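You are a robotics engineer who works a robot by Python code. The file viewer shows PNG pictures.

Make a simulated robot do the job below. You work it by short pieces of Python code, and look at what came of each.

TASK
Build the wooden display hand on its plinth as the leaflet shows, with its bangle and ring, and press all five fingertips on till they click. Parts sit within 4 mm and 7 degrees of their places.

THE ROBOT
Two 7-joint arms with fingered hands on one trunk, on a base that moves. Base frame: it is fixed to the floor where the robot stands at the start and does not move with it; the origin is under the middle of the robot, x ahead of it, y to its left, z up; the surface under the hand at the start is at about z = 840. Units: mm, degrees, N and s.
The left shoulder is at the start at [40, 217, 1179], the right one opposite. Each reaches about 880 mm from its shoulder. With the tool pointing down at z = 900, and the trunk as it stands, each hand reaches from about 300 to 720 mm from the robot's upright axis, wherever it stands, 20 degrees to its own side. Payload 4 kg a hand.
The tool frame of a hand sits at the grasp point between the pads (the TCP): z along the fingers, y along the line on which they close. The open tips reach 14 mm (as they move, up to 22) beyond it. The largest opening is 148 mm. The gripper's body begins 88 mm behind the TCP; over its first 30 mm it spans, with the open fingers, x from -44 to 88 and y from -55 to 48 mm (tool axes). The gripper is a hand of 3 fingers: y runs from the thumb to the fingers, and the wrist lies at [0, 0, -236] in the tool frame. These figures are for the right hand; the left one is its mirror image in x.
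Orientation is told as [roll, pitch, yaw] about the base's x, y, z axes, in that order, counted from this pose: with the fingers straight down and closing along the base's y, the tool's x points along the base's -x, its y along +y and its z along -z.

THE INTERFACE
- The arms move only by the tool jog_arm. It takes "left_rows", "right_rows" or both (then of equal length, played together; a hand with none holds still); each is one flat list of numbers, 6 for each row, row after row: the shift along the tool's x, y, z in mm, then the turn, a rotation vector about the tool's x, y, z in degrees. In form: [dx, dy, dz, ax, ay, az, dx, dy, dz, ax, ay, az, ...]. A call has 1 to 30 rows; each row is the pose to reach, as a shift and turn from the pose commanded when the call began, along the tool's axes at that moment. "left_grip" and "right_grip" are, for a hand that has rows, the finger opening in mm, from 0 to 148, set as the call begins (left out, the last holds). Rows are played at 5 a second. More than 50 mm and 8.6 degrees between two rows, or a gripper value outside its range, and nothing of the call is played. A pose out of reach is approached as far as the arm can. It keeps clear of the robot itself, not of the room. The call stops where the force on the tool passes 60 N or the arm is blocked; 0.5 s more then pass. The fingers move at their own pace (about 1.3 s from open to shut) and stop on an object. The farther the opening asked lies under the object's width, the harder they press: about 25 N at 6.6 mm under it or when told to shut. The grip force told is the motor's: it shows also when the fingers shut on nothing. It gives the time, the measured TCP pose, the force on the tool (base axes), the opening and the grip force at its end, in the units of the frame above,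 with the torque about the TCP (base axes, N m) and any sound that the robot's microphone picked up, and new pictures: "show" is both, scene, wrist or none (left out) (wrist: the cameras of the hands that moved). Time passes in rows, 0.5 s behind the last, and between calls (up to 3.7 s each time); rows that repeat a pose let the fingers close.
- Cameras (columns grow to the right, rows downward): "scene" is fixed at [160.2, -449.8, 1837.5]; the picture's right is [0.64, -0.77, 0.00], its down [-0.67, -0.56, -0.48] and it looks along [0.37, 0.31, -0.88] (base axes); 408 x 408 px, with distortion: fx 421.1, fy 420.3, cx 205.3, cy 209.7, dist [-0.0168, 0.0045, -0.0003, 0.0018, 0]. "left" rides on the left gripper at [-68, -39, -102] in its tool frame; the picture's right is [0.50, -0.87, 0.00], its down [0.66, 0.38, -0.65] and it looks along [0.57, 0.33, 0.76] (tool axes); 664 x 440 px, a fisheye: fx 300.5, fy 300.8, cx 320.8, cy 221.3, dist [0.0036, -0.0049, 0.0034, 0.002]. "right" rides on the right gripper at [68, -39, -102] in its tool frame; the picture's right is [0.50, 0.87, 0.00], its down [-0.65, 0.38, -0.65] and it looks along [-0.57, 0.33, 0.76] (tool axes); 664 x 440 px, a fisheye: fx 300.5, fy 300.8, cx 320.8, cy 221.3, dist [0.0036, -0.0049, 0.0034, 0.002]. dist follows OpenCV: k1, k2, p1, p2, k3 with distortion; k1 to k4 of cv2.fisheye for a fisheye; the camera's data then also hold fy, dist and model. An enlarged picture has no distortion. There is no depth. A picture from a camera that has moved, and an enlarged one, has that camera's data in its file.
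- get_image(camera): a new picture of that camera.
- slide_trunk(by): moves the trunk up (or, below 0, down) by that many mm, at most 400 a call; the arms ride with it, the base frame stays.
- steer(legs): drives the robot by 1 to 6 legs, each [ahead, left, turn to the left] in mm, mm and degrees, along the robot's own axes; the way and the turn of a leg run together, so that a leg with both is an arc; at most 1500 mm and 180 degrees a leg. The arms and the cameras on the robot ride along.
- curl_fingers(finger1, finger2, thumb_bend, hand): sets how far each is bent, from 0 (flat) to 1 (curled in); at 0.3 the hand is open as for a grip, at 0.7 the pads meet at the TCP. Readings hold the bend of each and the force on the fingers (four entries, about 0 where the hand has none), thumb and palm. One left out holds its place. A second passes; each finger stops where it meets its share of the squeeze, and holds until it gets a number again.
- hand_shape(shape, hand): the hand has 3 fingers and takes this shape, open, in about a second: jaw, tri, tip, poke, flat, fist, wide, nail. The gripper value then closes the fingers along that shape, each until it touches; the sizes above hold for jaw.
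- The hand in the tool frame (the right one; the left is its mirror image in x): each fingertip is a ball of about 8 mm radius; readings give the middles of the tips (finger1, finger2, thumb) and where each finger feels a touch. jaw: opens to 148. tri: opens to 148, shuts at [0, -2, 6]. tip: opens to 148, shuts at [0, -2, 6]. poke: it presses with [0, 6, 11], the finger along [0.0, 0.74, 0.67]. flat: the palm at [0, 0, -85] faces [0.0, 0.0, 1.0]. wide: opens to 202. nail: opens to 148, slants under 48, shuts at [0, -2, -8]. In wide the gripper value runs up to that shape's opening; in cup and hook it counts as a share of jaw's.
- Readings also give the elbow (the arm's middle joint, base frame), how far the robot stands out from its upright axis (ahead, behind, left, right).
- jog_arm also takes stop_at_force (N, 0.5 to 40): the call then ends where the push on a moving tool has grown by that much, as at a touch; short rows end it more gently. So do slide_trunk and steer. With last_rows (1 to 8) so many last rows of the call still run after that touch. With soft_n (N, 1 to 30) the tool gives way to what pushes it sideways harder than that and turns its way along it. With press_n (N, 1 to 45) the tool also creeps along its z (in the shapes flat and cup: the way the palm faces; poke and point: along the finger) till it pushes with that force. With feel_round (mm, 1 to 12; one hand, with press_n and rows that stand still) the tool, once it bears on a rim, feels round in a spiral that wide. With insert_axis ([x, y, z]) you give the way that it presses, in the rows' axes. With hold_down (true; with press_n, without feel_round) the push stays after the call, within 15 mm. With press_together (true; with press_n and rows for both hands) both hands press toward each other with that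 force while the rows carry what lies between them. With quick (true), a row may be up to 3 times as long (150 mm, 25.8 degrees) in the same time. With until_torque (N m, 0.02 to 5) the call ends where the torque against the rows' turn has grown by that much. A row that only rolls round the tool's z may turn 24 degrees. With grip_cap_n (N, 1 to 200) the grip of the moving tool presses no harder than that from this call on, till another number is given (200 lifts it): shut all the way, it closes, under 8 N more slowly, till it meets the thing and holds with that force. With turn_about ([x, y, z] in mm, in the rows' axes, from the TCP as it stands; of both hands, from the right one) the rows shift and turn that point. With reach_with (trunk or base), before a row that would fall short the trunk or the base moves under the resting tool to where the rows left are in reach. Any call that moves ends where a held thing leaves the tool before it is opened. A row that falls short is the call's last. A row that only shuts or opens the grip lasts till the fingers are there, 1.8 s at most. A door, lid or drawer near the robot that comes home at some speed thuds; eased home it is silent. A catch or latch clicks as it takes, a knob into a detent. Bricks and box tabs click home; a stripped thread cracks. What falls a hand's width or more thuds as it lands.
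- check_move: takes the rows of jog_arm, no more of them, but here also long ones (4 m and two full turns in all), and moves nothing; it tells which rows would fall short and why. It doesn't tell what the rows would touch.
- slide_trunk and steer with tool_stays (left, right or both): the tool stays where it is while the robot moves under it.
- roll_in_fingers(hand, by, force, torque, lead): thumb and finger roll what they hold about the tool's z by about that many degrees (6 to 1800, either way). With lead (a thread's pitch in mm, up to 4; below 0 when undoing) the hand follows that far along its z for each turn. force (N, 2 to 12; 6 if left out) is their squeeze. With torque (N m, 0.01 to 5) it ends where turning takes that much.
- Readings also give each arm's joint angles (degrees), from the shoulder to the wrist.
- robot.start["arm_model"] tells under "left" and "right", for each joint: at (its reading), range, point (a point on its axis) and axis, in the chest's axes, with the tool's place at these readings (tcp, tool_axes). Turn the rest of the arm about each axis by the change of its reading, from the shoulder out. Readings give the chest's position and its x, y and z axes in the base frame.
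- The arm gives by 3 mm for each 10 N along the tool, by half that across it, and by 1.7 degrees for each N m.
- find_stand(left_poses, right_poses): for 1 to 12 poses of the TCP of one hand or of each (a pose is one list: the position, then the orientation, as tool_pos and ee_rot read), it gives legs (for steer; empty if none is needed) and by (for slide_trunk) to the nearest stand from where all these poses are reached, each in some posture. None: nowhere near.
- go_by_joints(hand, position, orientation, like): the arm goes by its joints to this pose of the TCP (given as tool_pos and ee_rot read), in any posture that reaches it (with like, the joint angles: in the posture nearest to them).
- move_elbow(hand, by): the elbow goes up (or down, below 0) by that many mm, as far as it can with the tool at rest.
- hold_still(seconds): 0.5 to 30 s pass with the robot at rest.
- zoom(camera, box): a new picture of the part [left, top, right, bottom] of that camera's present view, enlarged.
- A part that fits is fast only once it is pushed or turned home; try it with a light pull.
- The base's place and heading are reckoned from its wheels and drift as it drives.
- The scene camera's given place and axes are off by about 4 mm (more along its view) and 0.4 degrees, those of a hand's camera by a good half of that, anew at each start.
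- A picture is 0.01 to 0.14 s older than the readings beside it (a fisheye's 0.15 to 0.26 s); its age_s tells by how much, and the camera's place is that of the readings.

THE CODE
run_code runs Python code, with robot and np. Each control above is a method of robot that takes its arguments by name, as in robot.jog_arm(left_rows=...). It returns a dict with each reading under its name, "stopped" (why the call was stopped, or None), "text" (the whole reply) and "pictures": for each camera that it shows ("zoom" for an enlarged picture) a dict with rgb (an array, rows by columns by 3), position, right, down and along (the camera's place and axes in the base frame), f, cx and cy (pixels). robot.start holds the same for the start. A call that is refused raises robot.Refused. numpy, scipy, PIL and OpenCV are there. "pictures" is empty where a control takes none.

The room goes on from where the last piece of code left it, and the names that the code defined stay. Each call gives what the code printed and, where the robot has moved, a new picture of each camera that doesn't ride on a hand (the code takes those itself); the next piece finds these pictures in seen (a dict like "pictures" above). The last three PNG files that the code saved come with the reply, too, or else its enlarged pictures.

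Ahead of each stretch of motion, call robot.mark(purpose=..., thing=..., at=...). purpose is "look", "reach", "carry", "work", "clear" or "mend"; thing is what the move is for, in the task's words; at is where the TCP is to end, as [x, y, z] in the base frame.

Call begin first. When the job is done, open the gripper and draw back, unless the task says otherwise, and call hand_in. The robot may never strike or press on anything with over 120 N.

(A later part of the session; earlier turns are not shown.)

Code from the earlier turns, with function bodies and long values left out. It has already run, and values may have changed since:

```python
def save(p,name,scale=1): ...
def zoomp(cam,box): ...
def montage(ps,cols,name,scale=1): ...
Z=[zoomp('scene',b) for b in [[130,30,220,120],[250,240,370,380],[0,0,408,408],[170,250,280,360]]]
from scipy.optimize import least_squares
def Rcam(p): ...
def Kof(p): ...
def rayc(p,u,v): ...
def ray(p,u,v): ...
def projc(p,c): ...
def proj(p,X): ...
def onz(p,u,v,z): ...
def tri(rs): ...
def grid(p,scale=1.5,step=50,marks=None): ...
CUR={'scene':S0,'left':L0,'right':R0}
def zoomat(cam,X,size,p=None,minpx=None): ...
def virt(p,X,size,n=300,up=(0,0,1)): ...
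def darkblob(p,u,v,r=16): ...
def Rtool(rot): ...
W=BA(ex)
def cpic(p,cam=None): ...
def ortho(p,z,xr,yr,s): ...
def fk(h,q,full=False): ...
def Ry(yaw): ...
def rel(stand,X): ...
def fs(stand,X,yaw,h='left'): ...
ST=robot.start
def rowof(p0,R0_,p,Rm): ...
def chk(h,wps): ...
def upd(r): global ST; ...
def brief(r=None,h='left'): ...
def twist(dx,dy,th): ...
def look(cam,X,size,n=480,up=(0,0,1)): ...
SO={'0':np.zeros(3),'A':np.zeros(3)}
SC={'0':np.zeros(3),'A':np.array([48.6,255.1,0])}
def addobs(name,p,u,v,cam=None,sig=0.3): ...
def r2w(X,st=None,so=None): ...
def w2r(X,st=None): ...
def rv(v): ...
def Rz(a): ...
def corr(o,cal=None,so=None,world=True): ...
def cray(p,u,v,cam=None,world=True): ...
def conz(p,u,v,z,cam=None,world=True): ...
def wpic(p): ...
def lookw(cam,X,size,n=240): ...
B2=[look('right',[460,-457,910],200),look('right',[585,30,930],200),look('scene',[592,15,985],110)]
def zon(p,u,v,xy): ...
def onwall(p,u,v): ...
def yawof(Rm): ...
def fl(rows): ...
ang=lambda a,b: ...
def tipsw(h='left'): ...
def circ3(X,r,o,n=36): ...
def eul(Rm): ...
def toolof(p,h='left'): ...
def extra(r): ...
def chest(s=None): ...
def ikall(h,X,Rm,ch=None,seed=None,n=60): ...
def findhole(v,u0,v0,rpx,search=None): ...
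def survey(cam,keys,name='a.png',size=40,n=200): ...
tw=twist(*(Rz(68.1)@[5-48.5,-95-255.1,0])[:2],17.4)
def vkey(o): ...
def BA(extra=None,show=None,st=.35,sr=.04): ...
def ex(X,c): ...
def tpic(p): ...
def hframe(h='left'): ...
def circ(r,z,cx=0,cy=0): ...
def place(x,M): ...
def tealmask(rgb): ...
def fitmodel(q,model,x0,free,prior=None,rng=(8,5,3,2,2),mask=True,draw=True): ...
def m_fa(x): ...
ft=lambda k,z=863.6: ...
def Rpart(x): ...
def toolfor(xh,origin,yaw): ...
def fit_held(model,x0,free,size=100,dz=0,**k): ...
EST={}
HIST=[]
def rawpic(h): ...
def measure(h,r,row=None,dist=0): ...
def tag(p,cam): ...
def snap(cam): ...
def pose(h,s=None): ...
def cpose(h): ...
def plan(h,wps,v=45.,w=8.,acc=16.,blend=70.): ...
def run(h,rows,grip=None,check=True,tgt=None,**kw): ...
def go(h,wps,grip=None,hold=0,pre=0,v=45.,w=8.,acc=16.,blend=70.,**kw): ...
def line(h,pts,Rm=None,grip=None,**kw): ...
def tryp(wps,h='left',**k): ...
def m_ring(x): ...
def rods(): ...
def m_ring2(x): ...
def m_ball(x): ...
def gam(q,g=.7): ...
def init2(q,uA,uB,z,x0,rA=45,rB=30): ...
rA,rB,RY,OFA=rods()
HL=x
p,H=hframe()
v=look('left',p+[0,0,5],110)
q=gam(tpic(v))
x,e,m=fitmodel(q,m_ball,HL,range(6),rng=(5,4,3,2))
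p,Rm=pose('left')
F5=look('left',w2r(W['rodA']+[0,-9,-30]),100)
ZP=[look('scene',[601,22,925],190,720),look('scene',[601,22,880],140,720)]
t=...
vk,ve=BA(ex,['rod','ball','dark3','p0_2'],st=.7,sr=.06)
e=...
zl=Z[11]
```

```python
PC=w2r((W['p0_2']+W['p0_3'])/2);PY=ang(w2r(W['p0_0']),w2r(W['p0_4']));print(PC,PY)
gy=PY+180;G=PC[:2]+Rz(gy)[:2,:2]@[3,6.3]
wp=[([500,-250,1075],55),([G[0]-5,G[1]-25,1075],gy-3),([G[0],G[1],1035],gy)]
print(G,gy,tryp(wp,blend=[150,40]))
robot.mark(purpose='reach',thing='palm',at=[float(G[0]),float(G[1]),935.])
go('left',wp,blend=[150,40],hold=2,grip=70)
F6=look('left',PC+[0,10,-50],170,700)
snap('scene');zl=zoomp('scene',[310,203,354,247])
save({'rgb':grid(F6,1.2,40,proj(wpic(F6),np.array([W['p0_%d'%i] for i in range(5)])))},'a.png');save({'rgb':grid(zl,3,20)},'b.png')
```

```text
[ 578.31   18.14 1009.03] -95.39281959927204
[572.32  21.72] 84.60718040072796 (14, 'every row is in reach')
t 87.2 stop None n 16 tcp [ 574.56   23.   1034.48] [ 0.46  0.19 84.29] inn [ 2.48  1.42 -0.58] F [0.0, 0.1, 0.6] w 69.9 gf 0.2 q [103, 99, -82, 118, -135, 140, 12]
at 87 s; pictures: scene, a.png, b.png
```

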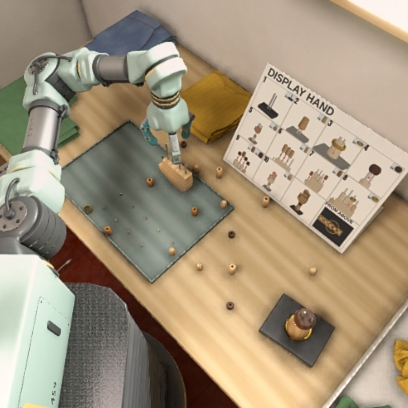

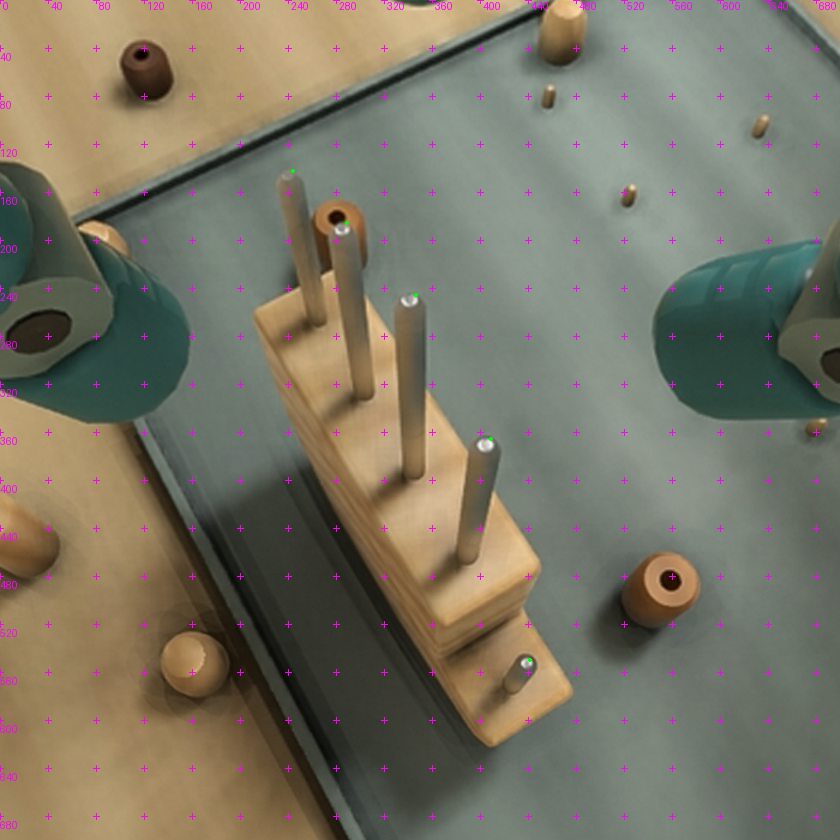

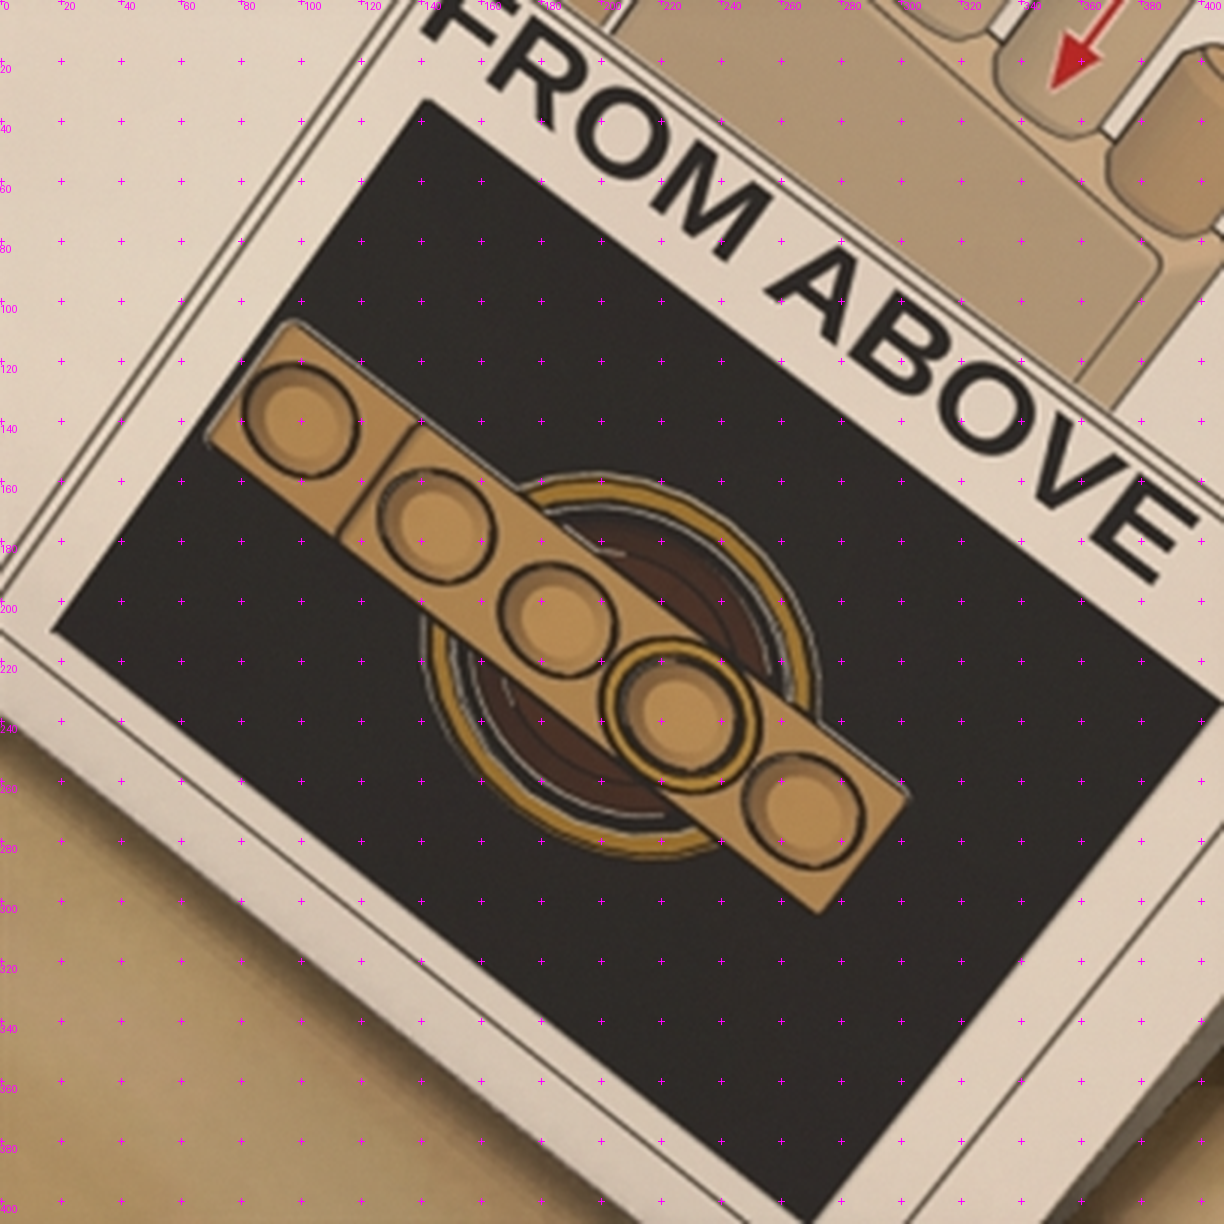

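```python
PV=[look('left',w2r(W['p0_%d'%i]),18,300) for i in range(5)]
SV=survey('left',['med1','med2','dark2','cap1'],'b.png',40,200)
montage([grid(v,1,50,[proj(wpic(v),W['p0_%d'%i])]) for i,v in enumerate(PV)],5,'a.png')
print('block corners',[w2r(conz(F6,u/1.2,v/1.2,939.2)) for u,v in [(254,314),(447,628),(541,568)]],[w2r(conz(F6,u/1.2,v/1.2,893)) for u,v in [(492,748),(574,693)]])
```

```text
block corners [array([588.06, -23.73, 939.2 ]), array([595.1 ,  61.42, 939.2 ]), array([571.66,  63.04, 939.2 ])] [array([597.71,  85.23, 893.  ]), array([573.44,  86.99, 893.  ])]
at 87 s; pictures: b.png, a.png
```

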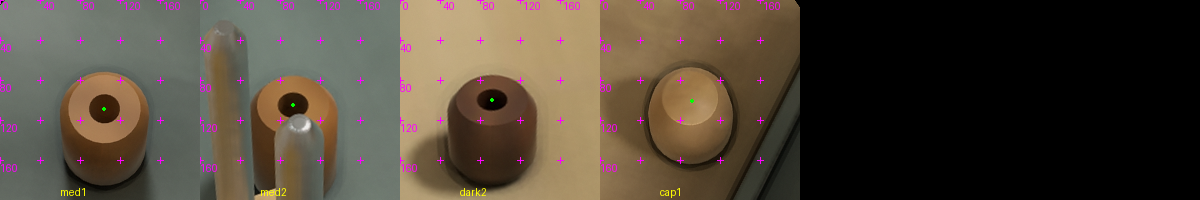

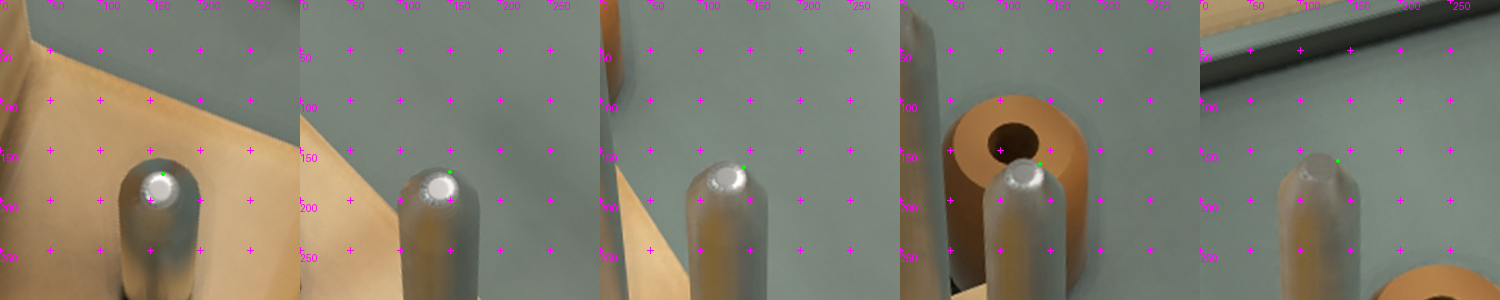

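```python
for i,u in enumerate([(160,188),(139,187.5),(126,176),(123,172.5),(119,166.5)]):addobs('p0_%d'%i,PV[i],*u,sig=.1)
for k in('med1','dark2'):addobs(k,SV[k][0],*SV[k][1],sig=.12)
addobs('cap1',SV['cap1'][0],89.5,97.5,sig=.2)
vk,ve=BA(ex,['rod','p0','med'],st=.7,sr=.06);print(ve[-1])
pins=np.array([w2r(W['p0_%d'%i]) for i in range(5)]);PC=(pins[2]+pins[3])/2
ee=np.linalg.svd((pins-pins.mean(0))[:,:2])[2][0];ee*=np.sign(ee@(pins[4]-pins[0])[:2]);PY=np.degrees(np.arctan2(ee[1],ee[0]))
print(PY,(pins-PC*[1,1,0])@Rz(PY))
EST['left']['p']+=Rz(-SO['B'][2])@ve[-1][:3]
gy=PY+180;G=PC[:2]+Rz(gy)[:2,:2]@[3,6]
go('left',[([G[0],G[1],1000],gy),([G[0],G[1],935.5],gy)],v=22,acc=10,blend=15,hold=1,grip=64)
p,H=hframe();F7=look('left',p+[0,0,25],170,700);print(ST['left_fingertips'])
save({'rgb':grid(F7,1.2,40,proj(cpic(F7),np.r_[pins,pins*[1,1,0]+[0,0,939.2]]))},'a.png')
```

```text
cost 31.8 n 125 {'scene': array([-3.38,  3.03,  2.47,  0.36,  0.4 ,  0.3 ]), 'left': array([ 1.51,  1.52,  1.26,  0.06, -0.04, -0.02]), 'right': array([-1.55,  0.06, -0.86, -0.16,  0.  , -0.2 ])} {'0': array([0., 0., 0.]), 'A': array([-1.79, -0.24,  0.87]), 'B': array([ 4.24, -3.91,  0.57])} sd left [0.54 0.54 1.63 0.06 0.06 0.06]
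med1 [530.51  80.51 873.84] [0.07 0.06 0.14 0.02]
med2 [539.85 -73.63 873.84] [0.04 0.01 0.02]
med3 [352.57  61.14 873.79] [0.07 0.15 0.05 0.15 0.08]
p0_0 [586.4   77.9  930.16] [0.15 0.11 0.18 0.27 0.03]
p0_1 [ 584.39   52.94 1003.84] [0.27 0.11 0.06 0.02]
p0_2 [ 582.61   30.99 1013.72] [0.22 0.11 0.05 0.11 0.31 0.03]
p0_3 [ 580.88    9.07 1003.83] [0.46 0.24 0.06 0.47 0.12 0.01]
p0_4 [578.96 -12.82 992.77] [0.19 0.2  0.28 0.4  0.07 0.21 0.03]
rodA [ 458.71 -446.63  984.48] [0.24 0.14 0.08 0.18 0.09 0.04 0.22 0.12 0.04 0.04 0.18]
rodB [ 460.12 -465.16  978.36] [0.12 0.05 0.11 0.11 0.04 0.29 0.13 0.08 0.05 0.19]
[-0.7   0.11 -0.03  0.   -0.01  0.  ]
-95.24011812766277 [[ -58.05   -0.07  930.16]
 [ -33.02   -0.03 1003.84]
 [ -11.     -0.03 1013.72]
 [  11.      0.03 1003.83]
 [  32.97   -0.1   992.77]]
t 89.1 stop None n 8 tcp [571.86  21.24 935.43] [ 0.12 -0.15 84.82] inn [-1.7  -0.81 -0.1 ] F [0.9, -0.3, 0.1] w 62.9 gf 0.1 q [100, 102, -99, 122, -128, 112, 29] 
[[-34.1, 20.5, 5.4], [35.3, 19.0, 6.2], [0.6, -38.7, 6.1]]
at 89 s; pictures: scene, a.png
```

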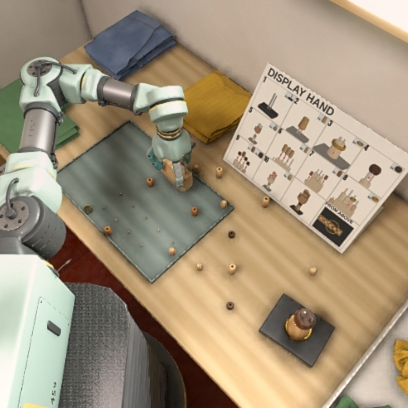

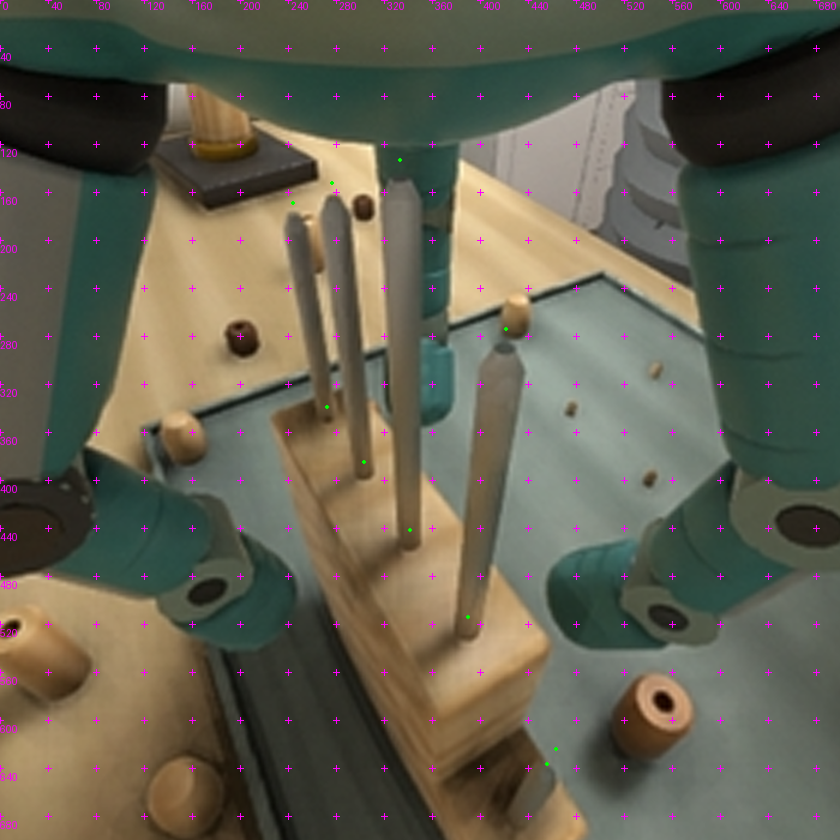

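```python
PIN=np.array([[-58.05,0,-9.0],[-33,0,64.7],[-11,0,74.6],[11,0,64.7],[33,0,53.6]])   # palm frame: origin on the block's top, over the forearm's axis
def pinviews(Xs,size=18,n=300): return [look('left',X,size,n) for X in Xs]
PVa=pinviews(pins-[0,0,2])
r=line('left',[pose('left')[0]]*4,grip=0,grip_cap_n=22);print(r['left_fingertips'],r.get('left_touch'),r['left_finger forces'])
PVb=pinviews(pins-[0,0,2])
montage([grid(v,1,50) for v in PVa+PVb],5,'a.png')
p,H=hframe();F8=look('left',p+[0,0,25],170,700);save({'rgb':grid(F8,1.2,40)},'b.png')
```

```text
t 91.4 stop None n 4 tcp [571.5   21.13 935.4 ] [ 0.01 -0.16 84.8 ] inn [-0.76 -0.23 -0.07] F [0.0, -0.8, 0.4] w 30.3 gf 21.8 q [100, 102, -99, 122, -128, 112, 29] 
[[-6.2, 10.9, 1.1], [5.8, 10.7, 1.1], [0.0, -25.5, 5.9]] [[-5.7, 5.8, 0.9], [5.4, 6.5, 1.7], [-0.5, -21.1, 6.3]] [12.7, 13.1, 0.0, 0.0, 22.2, 0.1]
at 91 s; pictures: scene, a.png, b.png
```

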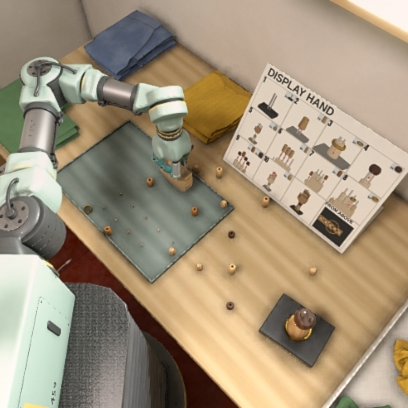

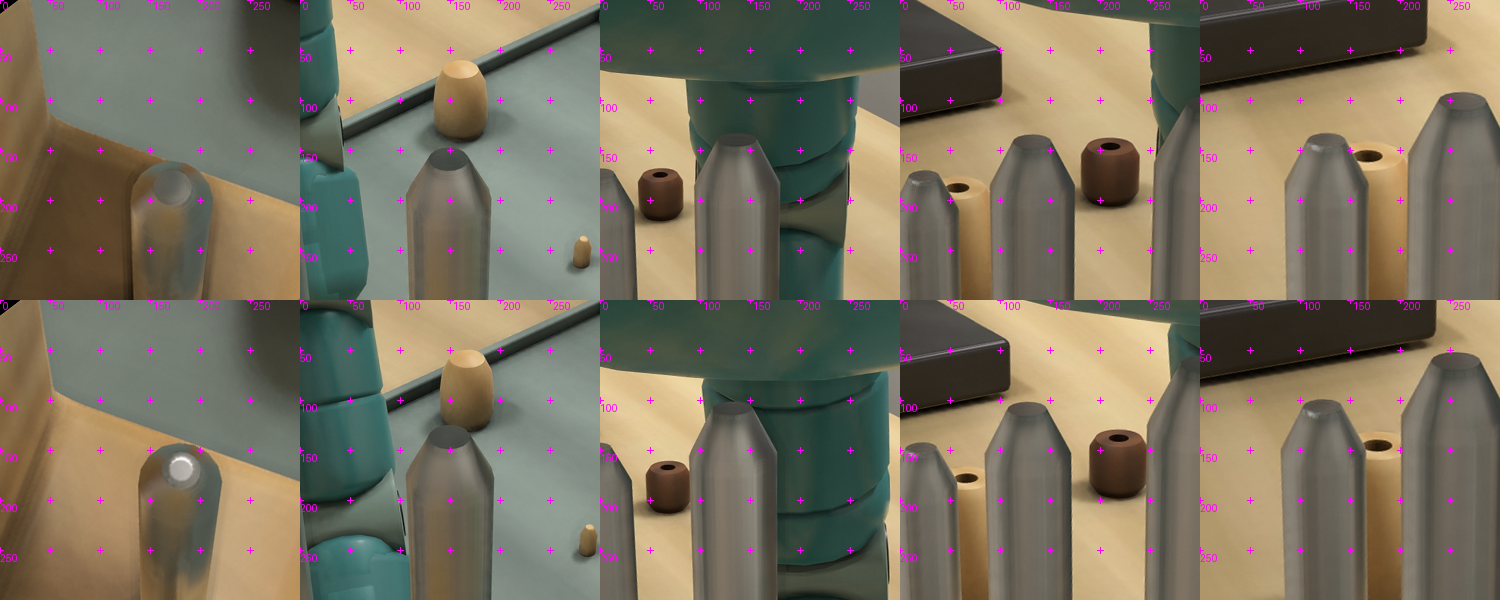

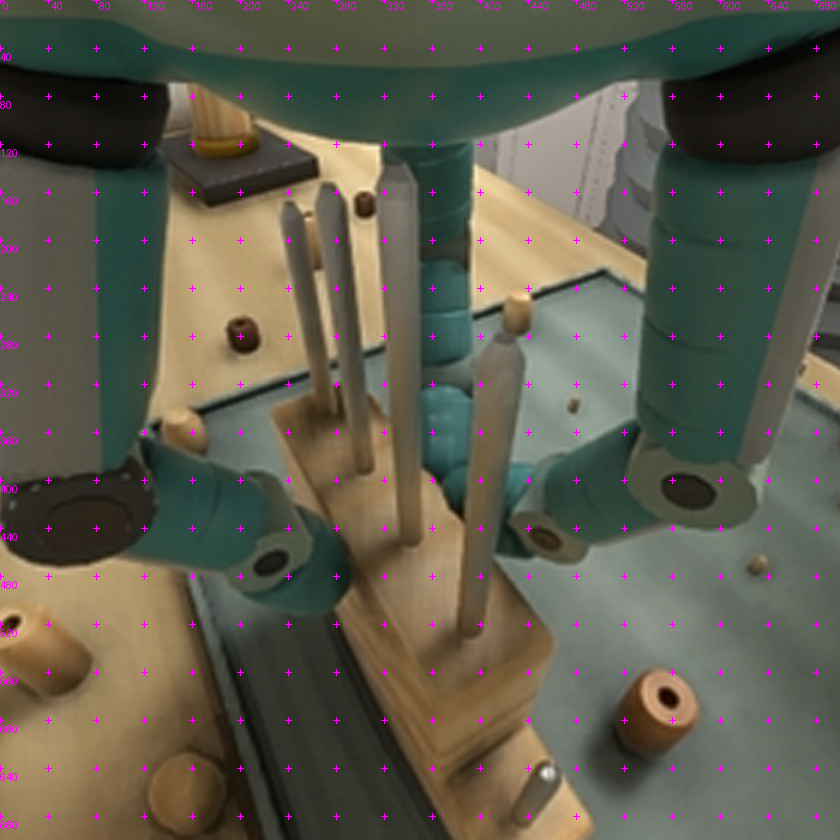

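```python
def fitpts(obs,x0,free=range(6)):
    x0=np.array(x0,float);free=list(free)
    def f(y):
        x=x0.copy();x[free]=y;r=[]
        for q,u,M in obs:
            o,d=ray(q,*u);r.append(np.cross(place(x,np.array([M]))[0]-o,d))
        return np.ravel(r)
    s=least_squares(f,x0[free]);x=x0.copy();x[free]=s.x;return x,np.linalg.norm(s.fun.reshape(-1,3),axis=1)
ua=[(172,187),(149,159.5),(137,139.5),(132,142),(127,141)];ub=[(181,168),(149,137),(130.5,107.5),(127.5,109),(122.5,108)]
xa,e=fitpts([(tpic(v),u,M) for v,u,M in zip(PVa,ua,PIN)],[-3,-6,2,0,0,180]);print(xa,e)
xb,e=fitpts([(tpic(v),u,M) for v,u,M in zip(PVb,ub,PIN)],[-3,-6,2,0,0,180]);print(xb,e)
# the palm's foot from the earlier side view
for u in [(233,446),(321,458),(347,417),(129,350),(179,238),(385,251)]:
    o,d=cray(B2[1],*u);n=Rz(PY+SO['B'][2])[:,1];c=r2w(PC)*[1,1,0]-12*n;X=o+d*((c-o)@n)/(d@n);print(u,(X-r2w(PC)*[1,1,0])@Rz(PY+SO['B'][2]))
```

```text
[ -1.58  -7.7    2.12  -0.15   0.25 179.89] [0.01 0.03 0.08 0.07 0.02]
[ -1.11  -7.56   4.39   0.84   0.46 179.97] [0.02 0.06 0.11 0.06 0.03]
(233, 446) [-17.19 -12.   847.28]
(321, 458) [ 21.68 -12.   847.22]
(347, 417) [ 32.67 -12.   866.8 ]
(129, 350) [-64.   -12.   884.47]
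(179, 238) [-40.81 -12.   936.09]
(385, 251) [ 47.47 -12.   939.38]
at 91 s; pictures: none, as the robot has not moved
```

```python
rA,rB,RY,OFA=rods();HP=xb
t,Rm=toolfor(HP,[OFA[0],OFA[1],rA[2]+12+92.3],RY);print(t,eul(Rm))
p,R_=pose('left')
wp=[(p+[0,0,110],R_),([520,-230,1125],90),(t+[0,0,45],Rm),(t,Rm)]
print(tryp(wp,blend=[70,120,35],v=36,acc=12))
robot.mark(purpose='carry',thing='palm onto the rods',at=[float(t[0]),float(t[1]),1049.])
go('left',wp,blend=[70,120,35],v=36,acc=12,hold=2);print(ST['left_fingertips'])
p,H=hframe();pw=p+place(HP,PIN)@H.T
PVc=pinviews(pw);montage([grid(v,1,50,[proj(cpic(v),X)]) for v,X in zip(PVc,pw)],5,'a.png')
F9=look('left',p+[0,0,-60],190,800);save({'rgb':grid(F9,1.2,40,proj(cpic(F9),np.r_[[rA,rB],circ(22.8,946.5,*OFA[:2])[::3],circ(28.86,876.5,*OFA[:2])[::3]]))},'b.png')
```

```text
[ 443.97 -454.48 1084.29] [-0.84 -0.46 93.46]
(20, 'every row is in reach')
t 96.7 stop None n 22 tcp [ 444.95 -453.69 1085.31] [-0.78 -0.29 93.43] inn [1.08 0.88 1.12] F [-0.1, 0.0, -0.9] w 29.1 gf 21.9 q [100, 22, -79, 78, -135, 135, 62] 
[[-5.7, 10.5, 0.3], [5.8, 10.7, 1.1], [0.3, -25.2, 5.7]]
at 97 s; pictures: scene, a.png, b.png
```

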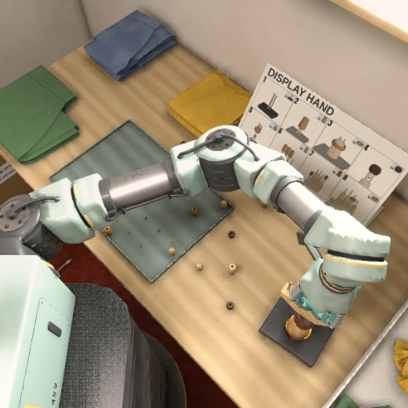

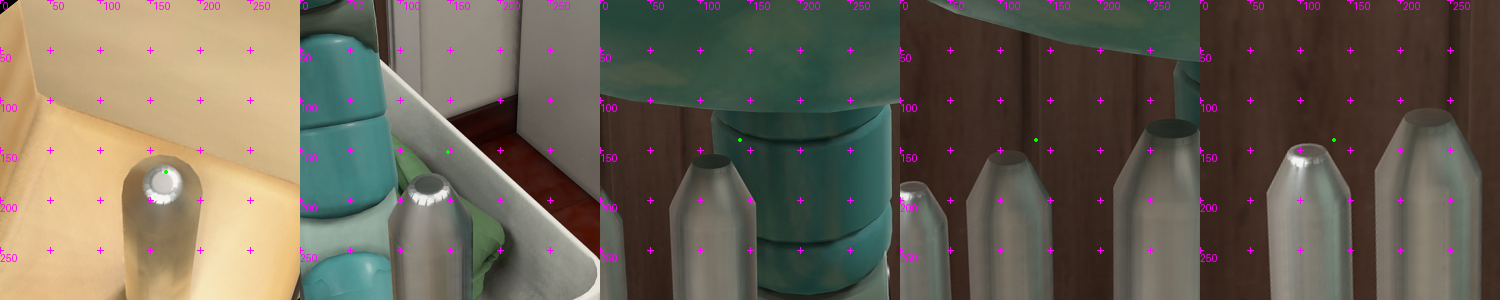

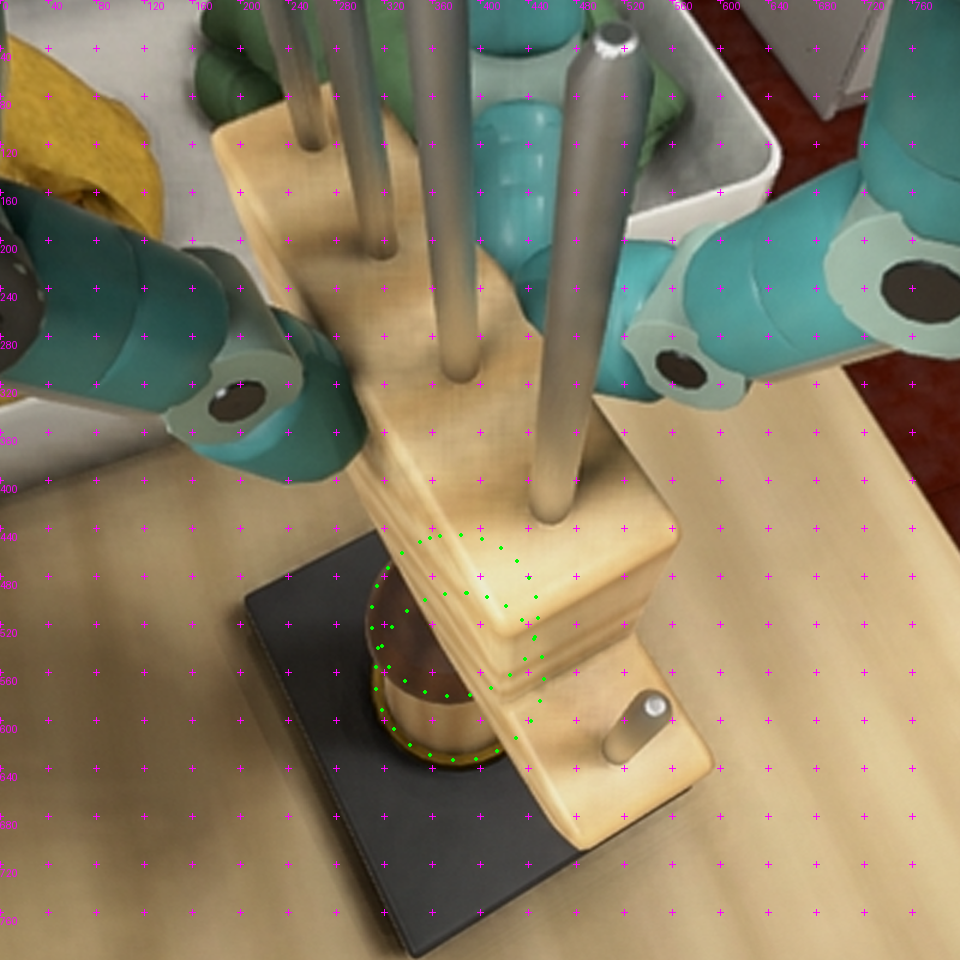

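```python
uc=[(162.5,183),(128,183.5),(112,161),(107.5,158),(107.5,149.5)]
HP,e=fitpts([(tpic(v),u,M) for v,u,M in zip(PVc,uc,PIN)],HP);print(HP,e)
hb=p+place(HP,np.array([[-7.96,0,-92.3],[10.45,0,-92.3]]))@H.T;print('holes-rods',hb[0]-rA,hb[1]-rB,'axis',np.degrees(H@Rpart(HP)[:,2]))
snap('scene');vs=look('scene',[466,-462,990],100,700)
foot=np.array([[x,y,-92.3] for x in(-19.5,-7.96,10.45,19.5) for y in(-12,12)]+[[-69,12,-46],[-69,-12,-46],[44,12,0],[44,-12,0],[-58.05,0,-9]])
fw=np.array([r2w(X) for X in p+place(HP,foot)@H.T])
v2=look('left',np.r_[OFA[:2],930],90,700)
montage([grid(vs,1,50,proj(wpic(vs),np.r_[fw,[W['rodA'],W['rodB']]])),grid(gam(v2),1,50,proj(cpic(v2),np.r_[circ(22.8,946.3,*OFA[:2])[::3],circ(28.86,876.5,*OFA[:2])[::3],circ(18,960.8,*OFA[:2])[::3]]))],2,'a.png')
```

```text
[ -1.05  -8.15   3.82   2.07   1.02 179.98] [0.02 0.04 0.03 0.12 0.09]
holes-rods [-0.36 -0.45 12.39] [-0.48 -0.28 18.74] axis [ 1.24  0.81 57.28]
at 97 s; pictures: a.png
```

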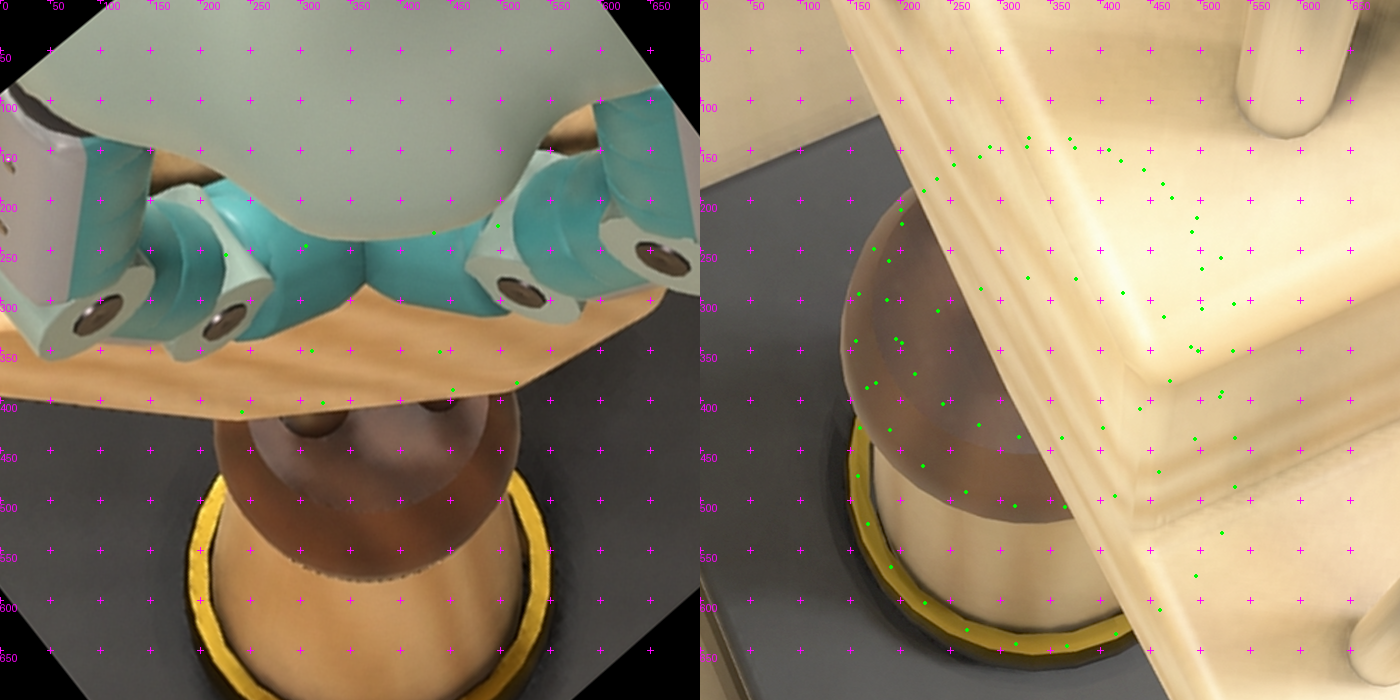

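```python
EST['left']['p']+=[-1.7,-0.6,0]
t,Rm=toolfor(HP,[OFA[0],OFA[1],rA[2]+92.3],RY);print(t,eul(Rm))
line('left',[t+[0,0,d] for d in (10,7,4,1.5,-1,-3.5,-6,-8.5,-11,-14,-17,-20,-22,-24,-25.5,-27)],Rm,stop_at_force=5);print(ST['left_torque'],ST['left_fingertips'])
p,H=hframe();pw=p+place(HP,PIN)@H.T
PVd=pinviews(pw);montage([grid(v,1,50,[proj(cpic(v),X)]) for v,X in zip(PVd,pw)],5,'a.png')
snap('scene');vs=look('scene',[466,-462,970],120,700);v2=look('left',np.r_[OFA[:2],950],110,700)
montage([grid(vs,1,50),grid(gam(v2),1,50)],2,'b.png')
```

```text
[ 443.46 -454.54 1072.69] [-2.07 -1.02 93.46]
t 100.6 stop stopped in row 16 (left hand): the force on the tool changed by as much as was asked; the commanded pose now lies on the row's line, as far along as the tool got n 16 tcp [ 444.96 -455.04 1048.92] [-2.22 -1.39 93.48] inn [0. 0. 0.] F [0.9, -0.4, 1.2] w 29.7 gf 21.8 q [96, 21, -80, 80, -137, 132, 65] {'stopped in row 16 (left hand)': "the force on the tool changed by as much as was asked; the commanded pose now lies on the row's line, as far along as the tool got"}
[-0.03, -0.02, -0.03] [[-5.7, 10.5, 0.3], [5.4, 9.8, 0.4], [0.3, -25.2, 5.7]]
at 101 s; pictures: scene, a.png, b.png
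```

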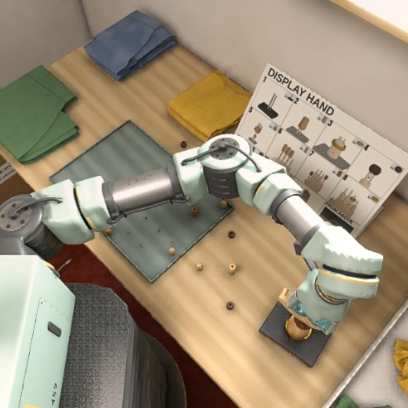

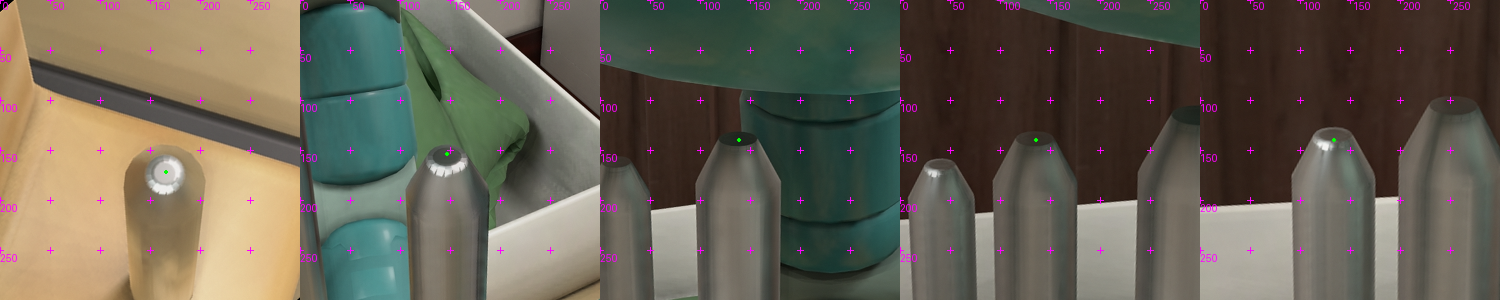

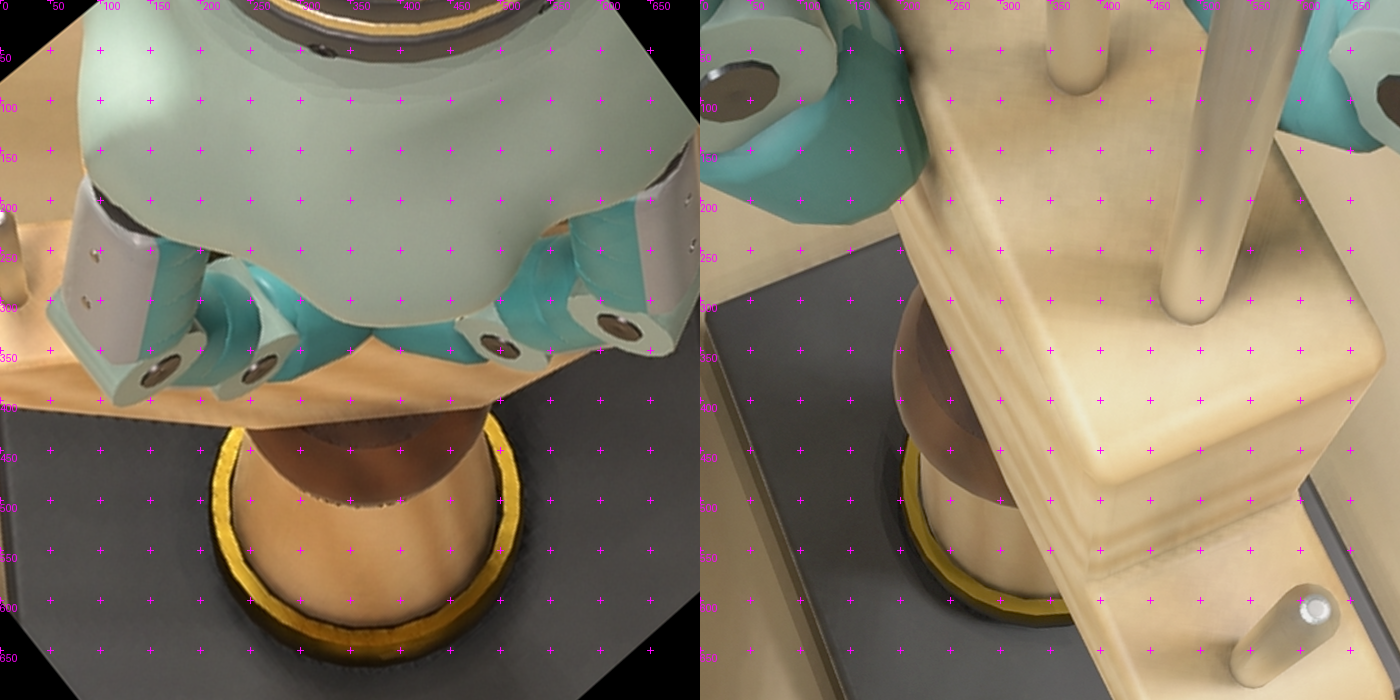

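```python
def chkdz(wps,dz):
    p0,R0_=cpose('left');rows=[]
    for X,y in wps: rows+=rowof(p0,R0_,np.array(X,float)-[0,0,dz],Ry(y))
    return robot.check_move(left_rows=fl(rows))['text'].split('\n')[0][:230]
for dz in (100,150):
    print('dz',dz)
    for k,y in [('med3',94),('med3',34),('ring',94),('ring',34),('cap5',94),('long2',130),('dark1',120),('dark3',94)]:
        X=w2r(W[k]);print(' ',k,y,chkdz([([450,-455,1190],94),([450,-380,1190],94),(X+[30,0,150],y),(X+[0,0,-2],y)],dz))
    print('  top',chkdz([([452,-490,1200],34)],dz))
```

```text
dz 100
  med3 94 left hand would fall short: row 3, 4 (row 3: joint 4 at its end (1 is at the shoulder); short by 220.0 mm and 0.0 degrees; the last pose is in reach with the trunk moved by 50.0 mm; with reach_with the robot looks for a place from
  med3 34 left hand would fall short: row 3, 4 (row 3: joint 4 at its end (1 is at the shoulder); short by 220.0 mm and 28.0 degrees; the last pose is in reach with the trunk moved by 50.0 mm; with reach_with the robot looks for a place fro
  ring 94 left hand would fall short: row 3, 4 (row 3: joint 4 at its end (1 is at the shoulder); short by 298.0 mm and 0.0 degrees; another posture of the arm reaches the last pose; with reach_with the robot looks for a place from which th
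  ring 34 left hand would fall short: row 3, 4 (row 3: joint 4 at its end (1 is at the shoulder); short by 298.0 mm and 31.0 degrees; another posture of the arm reaches the last pose; with reach_with the robot looks for a place from which t
  cap5 94 every row is in reach
  long2 130 every row is in reach
  dark1 120 every row is in reach
  dark3 94 every row is in reach
  top every row is in reach
dz 150
  med3 94 left hand would fall short: row 3, 4 (row 3: joint 4 at its end (1 is at the shoulder); short by 228.0 mm and 0.0 degrees; another posture of the arm reaches the last pose; with reach_with the robot looks for a place from which th
  med3 34 left hand would fall short: row 3, 4 (row 3: joint 4 at its end (1 is at the shoulder); short by 228.0 mm and 29.0 degrees; another posture of the arm reaches the last pose; with reach_with the robot looks for a place from which t
  ring 94 left hand would fall short: row 3, 4 (row 3: joint 4 at its end (1 is at the shoulder); short by 309.0 mm and 0.0 degrees; another posture of the arm reaches the last pose; with reach_with the robot looks for a place from which th
  ring 34 left hand would fall short: row 3, 4 (row 3: joint 4 at its end (1 is at the shoulder); short by 309.0 mm and 33.0 degrees; another posture of the arm reaches the last pose; with reach_with the robot looks for a place from which t
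  cap5 94 every row is in reach
  long2 130 every row is in reach
  dark1 120 every row is in reach
  dark3 94 every row is in reach
  top every row is in reach
at 101 s; pictures: scene
```

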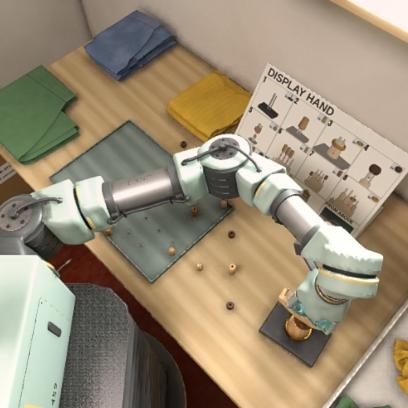

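```python
def chkstand(st,wps):
    """wps in world; check as if the base stood at st (world)"""
    cur=np.array(ST['robot x, y, heading']);p0,R0_=cpose('left');rows=[]
    for X,y in wps:
        Xr=Rz(cur[2])@rel(st,X)+[cur[0],cur[1],0];rows+=rowof(p0,R0_,Xr,Ry(y-st[2]+cur[2]))
    return robot.check_move(left_rows=fl(rows))['text'].split('\n')[0][:170]
for st in [(-15,-278,-30),(-5,-285,-27)]:
    print(st,Rz(st[2])@[40,217,0]+[st[0],st[1],0])
    for k,y in [('med3',94),('ring',64),('cap5',94),('long2',130),('dark1',120),('dark3',94),('cap3',94),('cap4',94)]:
        X=W[k];print(' ',k,y,chkstand(st,[([459,-455,1185],94),([470,-340,1180],94),(X+[10,-20,110],y),(X+[0,0,-2],y),(X+[10,-20,110],y),([470,-340,1180],94),([459,-488,1170],94)]))
    for y in (4,34,64,124,154,184):print('  top',y,chkstand(st,[([459,-455,1190],94),([459,-488,1190],y),([459,-400,1070],y)]))
```

```text
(-15, -278, -30) [ 128.14 -110.07    0.  ]
  med3 94 every row is in reach
  ring 64 every row is in reach
  cap5 94 every row is in reach
  long2 130 every row is in reach
  dark1 120 every row is in reach
  dark3 94 every row is in reach
  cap3 94 every row is in reach
  cap4 94 every row is in reach
  top 4 every row is in reach
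  top 34 every row is in reach
  top 64 every row is in reach
  top 124 every row is in reach
  top 154 every row is in reach
  top 184 every row is in reach
(-5, -285, -27) [ 129.16 -109.81    0.  ]
  med3 94 every row is in reach
  ring 64 every row is in reach
  cap5 94 every row is in reach
  long2 130 every row is in reach
  dark1 120 every row is in reach
  dark3 94 every row is in reach
  cap3 94 every row is in reach
  cap4 94 every row is in reach
  top 4 every row is in reach
  top 34 every row is in reach
  top 64 every row is in reach
  top 124 every row is in reach
  top 154 every row is in reach
  top 184 every row is in reach
at 101 s; pictures: scene
```

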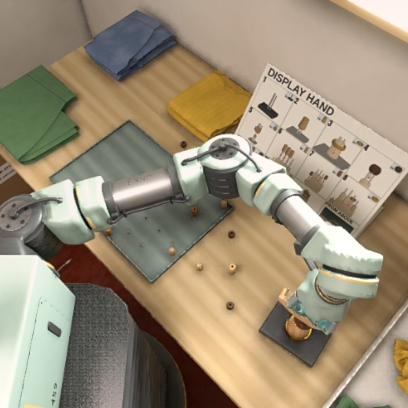

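```python
pr=snap('right')
for z in (0,150,250):print(z,[conz(pr,*q,z).round(0)[:2] for q in [(342,152),(422,138),(440,165),(208,185),(300,172),(470,130)]])
p,Rm=pose('left');PAL0=(p+hframe()[1]@HP[:3]);print('palm origin',PAL0)
robot.mark(purpose='clear',thing='let go of the palm',at=[float(p[0]),float(p[1]),1170.])
go('left',[(p+[4,0,122],93.5)],grip=60,pre=3,hold=2);print(ST['left_fingertips'])
PALW=np.r_[r2w(OFA)[:2],1052.7,0,0,-86.0]
pw=np.array([w2r(X) for X in place(PALW,PIN)])
PVe=pinviews(pw);snap('scene')
montage([grid(v,1,50,[proj(cpic(v),X)]) for v,X in zip(PVe,pw)],5,'a.png')
F10=look('left',pw[2]+[0,10,-50],170,700);save({'rgb':grid(F10,1.2,40)},'b.png')
```

```text
0 [array([ 492., -715.]), array([ 536., -353.]), array([ 703., -288.]), array([  425., -1381.]), array([ 525., -928.]), array([ 558., -117.])]
150 [array([ 414., -700.]), array([ 452., -384.]), array([ 598., -328.]), array([  355., -1282.]), array([ 442., -886.]), array([ 472., -178.])]
250 [array([ 362., -691.]), array([ 396., -405.]), array([ 528., -354.]), array([  309., -1215.]), array([ 387., -858.]), array([ 414., -219.])]
palm origin [ 453.01 -455.71 1053.03]
t 103.8 stop None n 10 tcp [ 449.96 -454.61 1170.51] [ 0.07  0.17 93.58] inn [ 1.45  0.63 -0.6 ] F [0.2, 0.3, -0.2] w 60.5 gf 0.1 q [111, 19, -84, 68, -130, 140, 53] 
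[[-32.7, 18.9, 6.5], [31.4, 19.5, 5.8], [0.3, -38.0, 6.5]]
at 104 s; pictures: scene, a.png, b.png
```

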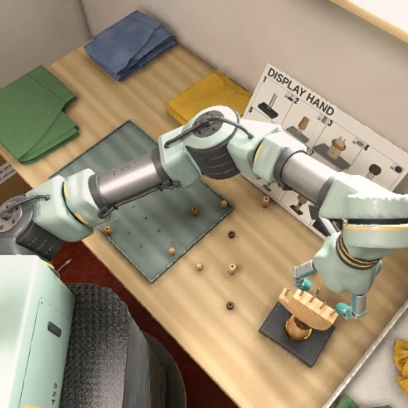

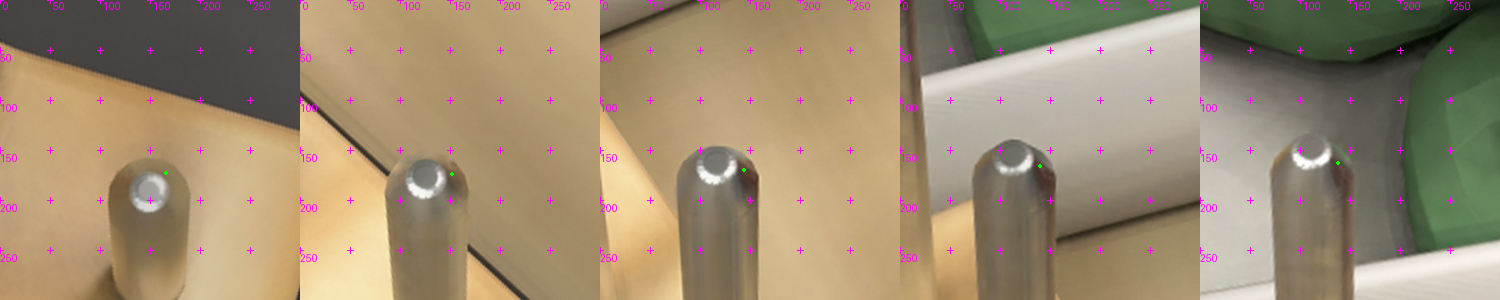

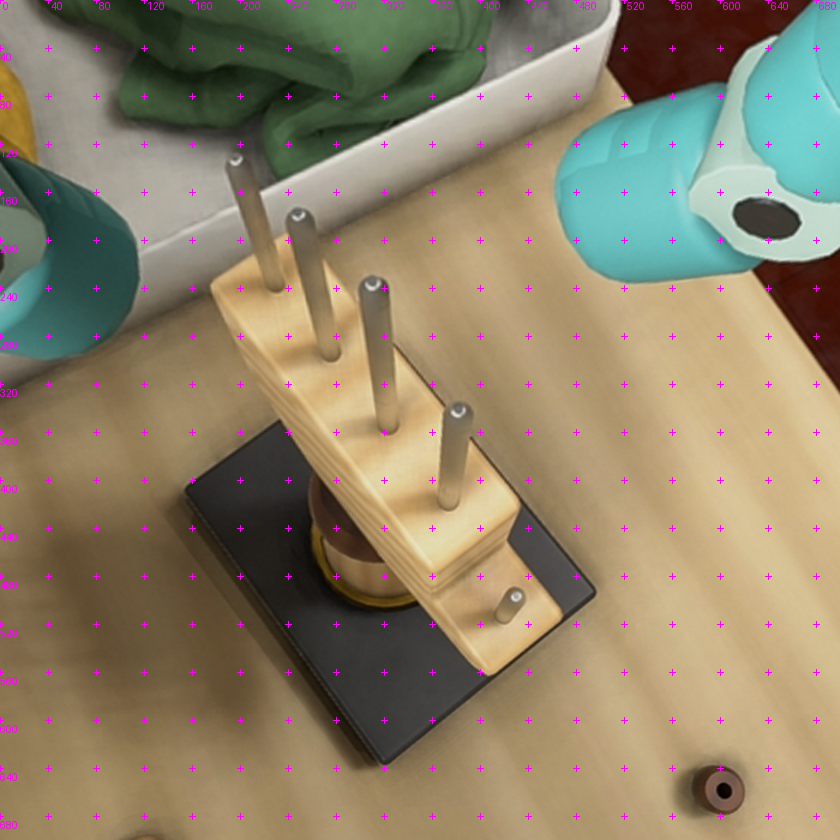

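```python
ue=[(149,189),(126,176.5),(117,161.5),(113,153),(111,149.5)]
for i in range(5):addobs('pin%d'%i,PVe[i],*ue[i],sig=.1)
xe,e=fitpts([(wpic(v),u,M) for v,u,M in zip(PVe,ue,PIN)],PALW);print(xe,e)
SV=survey('left',['dark3'],'c.png');addobs('dark3',SV['dark3'][0],*SV['dark3'][1],sig=.15)
cur=np.array(ST['robot x, y, heading']);tg=w2r([-15,-278,0]);d=Rz(-cur[2])@(tg-[cur[0],cur[1],0]);tw=twist(d[0],d[1],-30-SO['B'][2]+0.3-cur[2]);print(cur,tg,tw)
robot.mark(purpose='reach',thing='long finger segment',at=[478.,-250.,876.])
r=upd(robot.steer(legs=[tw]));print(r['stopped'],r['robot x, y, heading'])
r=upd(robot.hold_still(seconds=1.0));brief(r)
STAND='C';SC['C']=np.r_[r['robot x, y, heading'][:2],0];SO['C']=np.r_[(r2w(SC['C'],'B')-SC['C'])[:2],SO['B'][2]-.3]
measure('left',r);measure('right',r);snap('scene')
pww=place(xe,PIN)
PS=[look('scene',X+[4,-9,0],30,300) for X in pww];PL=[look('left',w2r(X),30,300) for X in pww]
montage([grid(v,1,50,[proj(wpic(v),X)]) for v,X in zip(PS+PL,list(pww)*2)],5,'a.png')
montage([CUR['left'],CUR['right']],2,'b.png')
```

```text
[ 460.79 -455.15 1053.96    0.09   -0.02  -86.03] [0.02 0.07 0.05 0.07 0.07]
Traceback (most recent call last):
  File "code68", line 5, in <module>
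    SV=survey('left',['dark3'],'c.png');addobs('dark3',SV['dark3'][0],*SV['dark3'][1],sig=.15)
  File "code34", line 15, in survey
    montage(ims,6,name);return {k:(v,u) for k,v,u in out}
    ~~~~~~~^^^^^^^^^^^^
  File "code2", line 7, in montage
    w=max(i.width for i in ims);h=max(i.height for i in ims)
ValueError: max() iterable argument is empty
at 104 s; pictures: none, as the robot has not moved
```

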